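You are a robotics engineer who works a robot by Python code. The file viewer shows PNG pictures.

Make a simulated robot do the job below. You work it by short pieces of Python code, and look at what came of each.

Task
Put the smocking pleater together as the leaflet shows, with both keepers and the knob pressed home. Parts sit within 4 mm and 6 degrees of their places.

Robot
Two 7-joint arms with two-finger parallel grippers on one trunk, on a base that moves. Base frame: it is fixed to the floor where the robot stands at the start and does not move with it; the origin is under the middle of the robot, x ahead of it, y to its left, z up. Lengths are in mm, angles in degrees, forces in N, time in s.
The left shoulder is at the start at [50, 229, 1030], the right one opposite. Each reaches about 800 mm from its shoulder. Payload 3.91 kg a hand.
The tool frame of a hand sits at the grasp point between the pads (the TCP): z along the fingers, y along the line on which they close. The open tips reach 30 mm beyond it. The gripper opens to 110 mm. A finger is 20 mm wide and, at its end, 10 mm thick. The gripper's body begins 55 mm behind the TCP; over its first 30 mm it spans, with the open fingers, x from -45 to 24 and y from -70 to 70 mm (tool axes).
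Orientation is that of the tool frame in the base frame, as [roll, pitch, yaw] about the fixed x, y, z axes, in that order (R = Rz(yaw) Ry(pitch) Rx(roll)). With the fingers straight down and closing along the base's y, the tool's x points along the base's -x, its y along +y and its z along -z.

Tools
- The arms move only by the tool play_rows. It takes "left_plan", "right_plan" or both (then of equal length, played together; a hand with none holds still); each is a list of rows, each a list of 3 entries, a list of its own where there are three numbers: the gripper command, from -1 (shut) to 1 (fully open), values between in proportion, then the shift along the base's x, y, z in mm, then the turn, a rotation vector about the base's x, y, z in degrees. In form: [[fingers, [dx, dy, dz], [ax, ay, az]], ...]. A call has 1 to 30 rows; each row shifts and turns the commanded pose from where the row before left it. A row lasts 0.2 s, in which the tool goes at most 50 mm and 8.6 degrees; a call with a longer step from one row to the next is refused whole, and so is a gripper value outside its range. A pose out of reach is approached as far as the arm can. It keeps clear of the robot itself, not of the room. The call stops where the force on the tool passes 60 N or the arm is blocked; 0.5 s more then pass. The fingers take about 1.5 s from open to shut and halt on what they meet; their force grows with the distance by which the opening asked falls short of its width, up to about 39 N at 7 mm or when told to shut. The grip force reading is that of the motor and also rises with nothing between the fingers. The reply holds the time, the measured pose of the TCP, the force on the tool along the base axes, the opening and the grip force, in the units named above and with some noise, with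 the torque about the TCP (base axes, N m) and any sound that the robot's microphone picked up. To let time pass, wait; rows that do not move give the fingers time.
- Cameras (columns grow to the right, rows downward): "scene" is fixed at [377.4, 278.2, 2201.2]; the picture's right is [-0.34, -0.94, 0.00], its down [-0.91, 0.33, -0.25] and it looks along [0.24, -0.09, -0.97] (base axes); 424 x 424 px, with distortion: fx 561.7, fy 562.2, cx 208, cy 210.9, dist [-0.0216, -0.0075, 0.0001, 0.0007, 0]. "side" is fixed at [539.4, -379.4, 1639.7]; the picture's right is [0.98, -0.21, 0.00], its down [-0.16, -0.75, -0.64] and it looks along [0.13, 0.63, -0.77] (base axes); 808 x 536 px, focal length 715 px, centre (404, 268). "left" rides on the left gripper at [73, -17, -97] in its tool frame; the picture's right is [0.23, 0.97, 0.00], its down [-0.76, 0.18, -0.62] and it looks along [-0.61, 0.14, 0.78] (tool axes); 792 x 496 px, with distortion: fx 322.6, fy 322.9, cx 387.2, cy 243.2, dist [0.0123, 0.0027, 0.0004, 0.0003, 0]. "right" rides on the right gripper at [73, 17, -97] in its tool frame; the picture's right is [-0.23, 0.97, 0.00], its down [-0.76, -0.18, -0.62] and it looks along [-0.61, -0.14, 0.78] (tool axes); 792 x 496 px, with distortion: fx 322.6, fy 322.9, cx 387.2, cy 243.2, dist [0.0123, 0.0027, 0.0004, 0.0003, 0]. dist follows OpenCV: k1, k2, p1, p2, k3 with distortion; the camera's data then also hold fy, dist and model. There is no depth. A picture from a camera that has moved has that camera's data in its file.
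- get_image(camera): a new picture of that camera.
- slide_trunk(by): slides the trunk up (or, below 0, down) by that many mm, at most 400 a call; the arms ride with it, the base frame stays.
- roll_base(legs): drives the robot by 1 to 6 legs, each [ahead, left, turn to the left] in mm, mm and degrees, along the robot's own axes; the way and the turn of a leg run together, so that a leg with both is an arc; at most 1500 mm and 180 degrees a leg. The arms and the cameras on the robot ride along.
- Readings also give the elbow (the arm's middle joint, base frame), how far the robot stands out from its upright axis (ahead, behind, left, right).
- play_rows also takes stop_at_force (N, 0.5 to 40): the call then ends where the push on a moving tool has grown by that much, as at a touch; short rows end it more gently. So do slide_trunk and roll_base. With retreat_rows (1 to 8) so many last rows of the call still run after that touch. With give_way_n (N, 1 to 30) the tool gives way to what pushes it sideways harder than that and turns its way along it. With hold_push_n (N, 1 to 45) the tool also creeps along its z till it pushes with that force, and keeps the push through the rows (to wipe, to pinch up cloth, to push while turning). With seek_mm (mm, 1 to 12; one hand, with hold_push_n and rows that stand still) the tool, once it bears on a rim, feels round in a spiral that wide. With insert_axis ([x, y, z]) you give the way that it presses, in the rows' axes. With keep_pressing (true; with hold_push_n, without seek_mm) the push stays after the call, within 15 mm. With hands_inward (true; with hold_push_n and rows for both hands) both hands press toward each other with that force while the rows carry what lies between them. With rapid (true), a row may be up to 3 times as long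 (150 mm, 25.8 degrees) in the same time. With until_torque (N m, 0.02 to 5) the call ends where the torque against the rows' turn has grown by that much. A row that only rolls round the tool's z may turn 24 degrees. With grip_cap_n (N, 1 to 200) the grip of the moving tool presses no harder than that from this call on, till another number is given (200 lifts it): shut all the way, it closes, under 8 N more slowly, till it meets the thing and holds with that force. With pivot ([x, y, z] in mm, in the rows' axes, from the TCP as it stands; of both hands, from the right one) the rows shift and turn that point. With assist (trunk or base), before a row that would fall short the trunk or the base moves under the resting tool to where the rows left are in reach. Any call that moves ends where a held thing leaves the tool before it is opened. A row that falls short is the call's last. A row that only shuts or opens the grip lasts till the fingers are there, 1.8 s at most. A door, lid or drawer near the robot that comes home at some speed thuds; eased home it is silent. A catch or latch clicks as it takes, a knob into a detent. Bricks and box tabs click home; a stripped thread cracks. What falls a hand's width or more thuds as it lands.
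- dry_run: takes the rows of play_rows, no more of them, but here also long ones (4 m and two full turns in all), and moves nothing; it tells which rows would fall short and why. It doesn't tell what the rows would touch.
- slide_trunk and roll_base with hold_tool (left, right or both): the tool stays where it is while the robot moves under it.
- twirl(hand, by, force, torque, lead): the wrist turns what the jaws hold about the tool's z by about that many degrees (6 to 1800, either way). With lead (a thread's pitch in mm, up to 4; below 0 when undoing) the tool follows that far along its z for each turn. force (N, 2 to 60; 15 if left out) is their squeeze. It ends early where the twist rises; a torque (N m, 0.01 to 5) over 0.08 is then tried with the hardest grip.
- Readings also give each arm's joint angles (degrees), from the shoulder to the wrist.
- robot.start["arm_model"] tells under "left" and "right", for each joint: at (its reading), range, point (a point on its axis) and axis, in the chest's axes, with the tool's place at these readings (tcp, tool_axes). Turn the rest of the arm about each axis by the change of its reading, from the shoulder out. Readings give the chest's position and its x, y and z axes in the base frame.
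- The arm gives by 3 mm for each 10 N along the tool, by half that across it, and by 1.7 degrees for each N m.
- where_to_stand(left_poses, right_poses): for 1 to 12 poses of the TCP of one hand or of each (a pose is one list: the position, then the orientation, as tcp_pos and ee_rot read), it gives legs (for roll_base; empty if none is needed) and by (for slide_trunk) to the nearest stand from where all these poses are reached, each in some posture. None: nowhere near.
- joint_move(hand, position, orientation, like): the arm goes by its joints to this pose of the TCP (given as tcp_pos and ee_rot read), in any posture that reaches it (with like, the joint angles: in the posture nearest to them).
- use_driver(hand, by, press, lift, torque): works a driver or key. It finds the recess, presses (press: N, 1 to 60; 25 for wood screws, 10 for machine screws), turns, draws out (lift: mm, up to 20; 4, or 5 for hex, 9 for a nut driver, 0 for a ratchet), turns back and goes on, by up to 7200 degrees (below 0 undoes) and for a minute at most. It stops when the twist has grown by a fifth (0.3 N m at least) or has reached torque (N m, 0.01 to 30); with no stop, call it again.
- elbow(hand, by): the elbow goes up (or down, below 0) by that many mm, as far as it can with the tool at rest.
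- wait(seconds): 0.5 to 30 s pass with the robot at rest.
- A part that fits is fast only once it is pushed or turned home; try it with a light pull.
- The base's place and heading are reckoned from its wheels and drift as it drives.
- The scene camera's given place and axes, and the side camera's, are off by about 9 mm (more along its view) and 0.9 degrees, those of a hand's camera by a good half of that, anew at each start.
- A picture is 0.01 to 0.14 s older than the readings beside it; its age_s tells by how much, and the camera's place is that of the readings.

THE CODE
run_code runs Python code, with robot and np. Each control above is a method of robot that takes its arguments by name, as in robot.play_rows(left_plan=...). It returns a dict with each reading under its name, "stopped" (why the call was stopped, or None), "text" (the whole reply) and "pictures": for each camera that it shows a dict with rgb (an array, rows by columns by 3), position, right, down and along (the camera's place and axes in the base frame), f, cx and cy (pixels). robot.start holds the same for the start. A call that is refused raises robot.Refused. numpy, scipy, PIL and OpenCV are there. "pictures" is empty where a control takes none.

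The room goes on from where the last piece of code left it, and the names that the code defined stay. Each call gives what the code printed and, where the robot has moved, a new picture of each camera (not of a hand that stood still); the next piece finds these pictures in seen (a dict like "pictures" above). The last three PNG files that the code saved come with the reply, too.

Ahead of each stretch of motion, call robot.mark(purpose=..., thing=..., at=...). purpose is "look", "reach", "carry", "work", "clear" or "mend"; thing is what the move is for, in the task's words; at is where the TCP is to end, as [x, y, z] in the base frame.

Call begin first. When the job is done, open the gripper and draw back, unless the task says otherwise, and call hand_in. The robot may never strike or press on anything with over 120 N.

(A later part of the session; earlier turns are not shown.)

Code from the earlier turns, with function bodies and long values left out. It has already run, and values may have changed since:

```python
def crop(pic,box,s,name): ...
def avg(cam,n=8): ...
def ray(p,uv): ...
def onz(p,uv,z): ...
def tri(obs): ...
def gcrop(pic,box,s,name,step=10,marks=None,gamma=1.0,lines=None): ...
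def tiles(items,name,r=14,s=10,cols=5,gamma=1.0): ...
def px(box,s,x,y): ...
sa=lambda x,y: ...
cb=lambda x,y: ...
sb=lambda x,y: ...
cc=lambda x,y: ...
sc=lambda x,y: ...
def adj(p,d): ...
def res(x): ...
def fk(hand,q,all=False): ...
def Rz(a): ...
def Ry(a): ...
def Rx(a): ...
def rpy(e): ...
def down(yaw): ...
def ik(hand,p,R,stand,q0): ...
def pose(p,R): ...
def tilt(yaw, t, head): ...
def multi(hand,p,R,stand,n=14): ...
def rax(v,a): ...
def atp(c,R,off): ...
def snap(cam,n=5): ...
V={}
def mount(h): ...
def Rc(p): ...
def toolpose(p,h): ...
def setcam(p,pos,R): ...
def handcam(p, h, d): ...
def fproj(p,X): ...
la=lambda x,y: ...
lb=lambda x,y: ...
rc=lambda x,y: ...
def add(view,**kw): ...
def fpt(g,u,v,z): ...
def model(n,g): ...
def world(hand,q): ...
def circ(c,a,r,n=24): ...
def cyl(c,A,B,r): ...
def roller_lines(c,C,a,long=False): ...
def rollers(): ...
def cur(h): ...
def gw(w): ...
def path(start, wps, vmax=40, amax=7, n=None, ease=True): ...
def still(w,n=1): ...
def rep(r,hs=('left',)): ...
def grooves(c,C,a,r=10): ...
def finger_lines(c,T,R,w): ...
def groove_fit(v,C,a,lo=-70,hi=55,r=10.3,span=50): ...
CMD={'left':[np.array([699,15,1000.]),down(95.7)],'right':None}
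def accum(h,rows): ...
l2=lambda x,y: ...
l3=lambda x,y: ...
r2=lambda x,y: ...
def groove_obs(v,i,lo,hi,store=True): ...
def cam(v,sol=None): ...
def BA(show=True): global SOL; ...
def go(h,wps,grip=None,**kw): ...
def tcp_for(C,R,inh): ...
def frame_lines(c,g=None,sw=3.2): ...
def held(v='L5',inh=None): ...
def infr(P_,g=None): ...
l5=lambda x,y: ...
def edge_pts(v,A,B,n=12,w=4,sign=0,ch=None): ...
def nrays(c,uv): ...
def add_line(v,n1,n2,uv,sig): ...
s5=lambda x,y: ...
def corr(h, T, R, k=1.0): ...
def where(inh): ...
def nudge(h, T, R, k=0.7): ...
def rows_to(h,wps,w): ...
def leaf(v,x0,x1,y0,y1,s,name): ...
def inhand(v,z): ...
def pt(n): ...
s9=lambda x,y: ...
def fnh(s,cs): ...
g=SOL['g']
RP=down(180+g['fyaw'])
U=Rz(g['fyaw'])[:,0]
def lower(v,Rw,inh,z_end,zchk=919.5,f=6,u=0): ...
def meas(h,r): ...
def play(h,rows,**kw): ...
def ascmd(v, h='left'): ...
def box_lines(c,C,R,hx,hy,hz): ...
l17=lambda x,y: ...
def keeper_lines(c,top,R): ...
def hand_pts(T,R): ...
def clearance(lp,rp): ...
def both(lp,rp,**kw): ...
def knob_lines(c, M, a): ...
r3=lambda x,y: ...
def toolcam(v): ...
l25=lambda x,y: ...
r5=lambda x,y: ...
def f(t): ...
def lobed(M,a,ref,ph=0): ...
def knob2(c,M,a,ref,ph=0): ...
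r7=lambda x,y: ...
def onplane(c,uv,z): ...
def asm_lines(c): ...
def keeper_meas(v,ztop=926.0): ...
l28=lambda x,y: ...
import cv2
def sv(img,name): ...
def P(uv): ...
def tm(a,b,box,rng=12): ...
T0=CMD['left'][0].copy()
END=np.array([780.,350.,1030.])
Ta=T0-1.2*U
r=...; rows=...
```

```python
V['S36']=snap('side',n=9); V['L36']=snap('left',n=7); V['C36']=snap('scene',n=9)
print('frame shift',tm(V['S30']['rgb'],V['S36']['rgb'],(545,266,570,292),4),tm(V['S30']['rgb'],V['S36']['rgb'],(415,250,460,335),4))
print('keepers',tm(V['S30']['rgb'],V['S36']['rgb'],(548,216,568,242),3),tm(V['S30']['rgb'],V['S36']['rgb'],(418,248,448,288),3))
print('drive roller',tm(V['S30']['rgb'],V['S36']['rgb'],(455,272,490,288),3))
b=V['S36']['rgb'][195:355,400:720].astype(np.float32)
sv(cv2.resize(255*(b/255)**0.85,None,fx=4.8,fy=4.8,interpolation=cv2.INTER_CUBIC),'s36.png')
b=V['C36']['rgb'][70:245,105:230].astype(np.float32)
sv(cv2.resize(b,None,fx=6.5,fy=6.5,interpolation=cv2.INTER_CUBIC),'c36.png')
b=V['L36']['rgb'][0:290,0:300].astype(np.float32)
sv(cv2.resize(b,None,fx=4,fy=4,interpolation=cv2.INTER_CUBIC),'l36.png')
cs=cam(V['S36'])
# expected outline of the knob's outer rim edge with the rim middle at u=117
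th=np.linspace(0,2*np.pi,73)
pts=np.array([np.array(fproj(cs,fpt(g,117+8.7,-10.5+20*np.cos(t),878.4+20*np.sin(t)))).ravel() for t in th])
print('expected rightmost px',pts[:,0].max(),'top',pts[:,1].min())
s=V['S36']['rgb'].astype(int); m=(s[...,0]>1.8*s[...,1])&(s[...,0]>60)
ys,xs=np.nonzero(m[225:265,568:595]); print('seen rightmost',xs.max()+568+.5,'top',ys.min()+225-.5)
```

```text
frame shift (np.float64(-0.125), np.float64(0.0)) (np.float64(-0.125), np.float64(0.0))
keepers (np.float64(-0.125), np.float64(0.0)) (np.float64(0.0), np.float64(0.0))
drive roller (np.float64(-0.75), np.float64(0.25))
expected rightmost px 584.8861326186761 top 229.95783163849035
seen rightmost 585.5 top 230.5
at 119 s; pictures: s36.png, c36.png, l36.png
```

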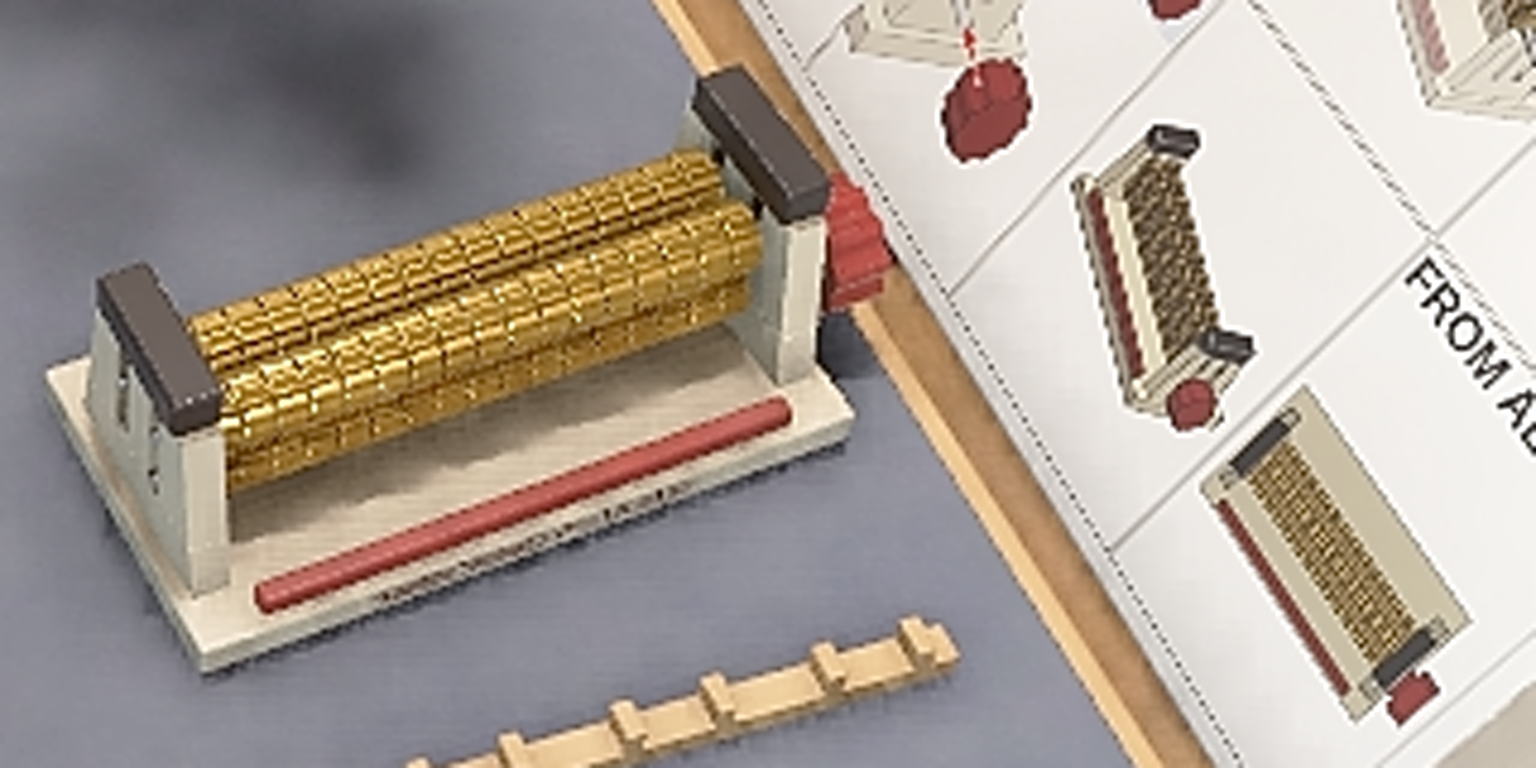

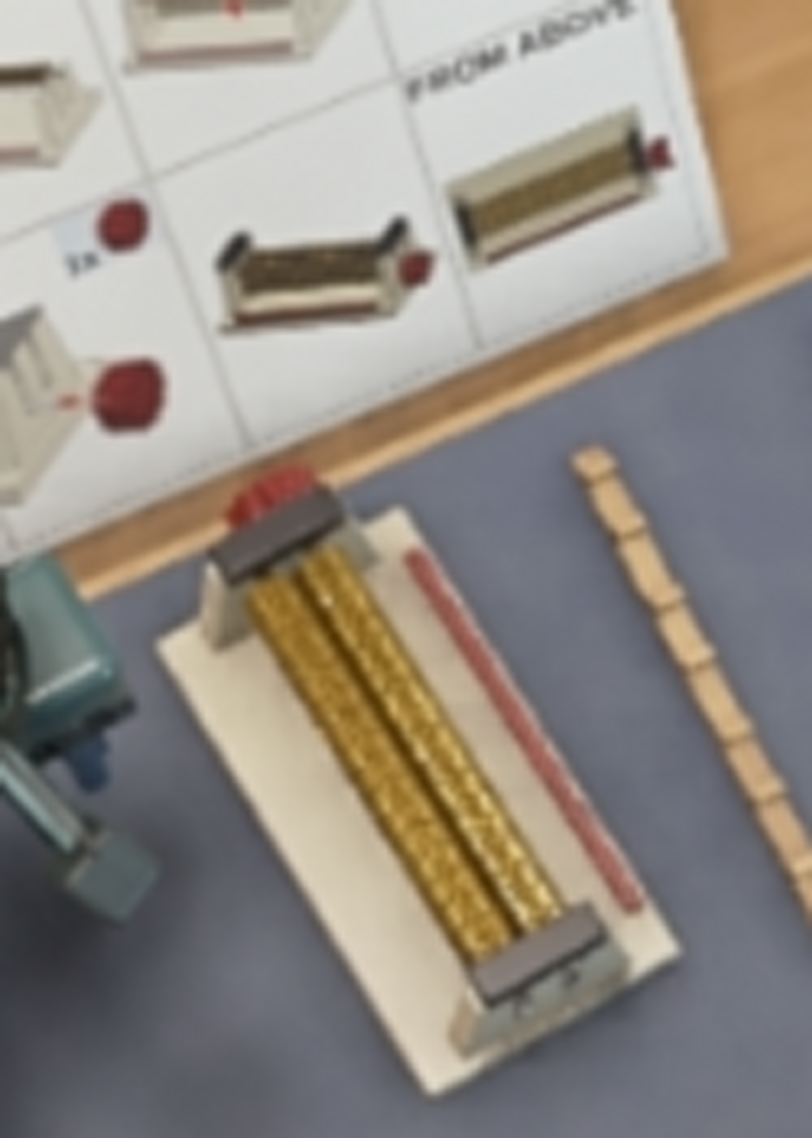

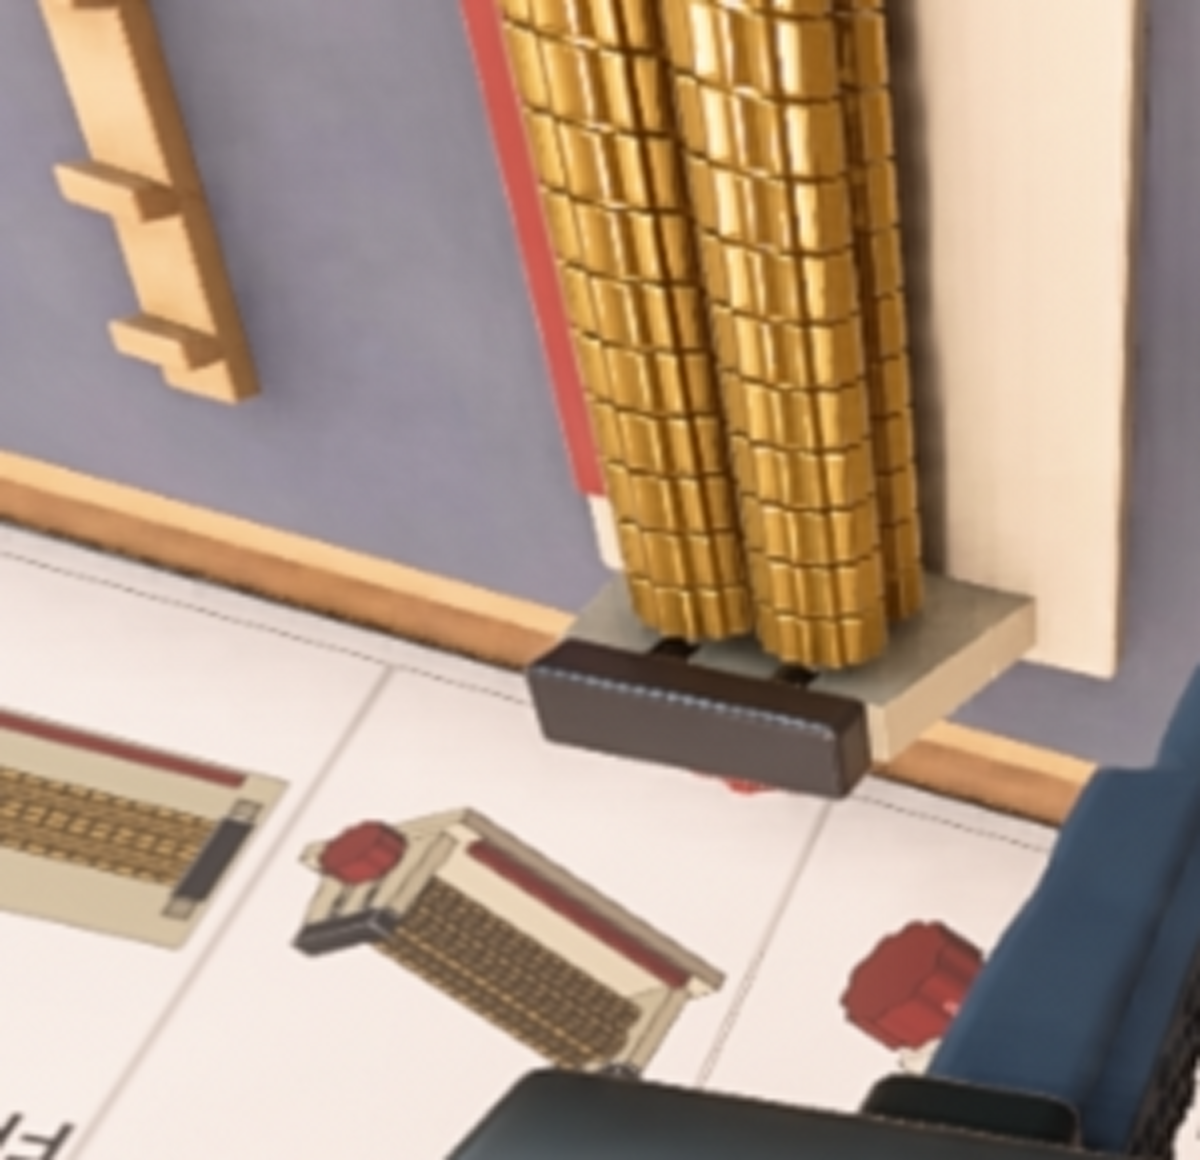

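Request:
hand_in()

```text
Handed in.
```

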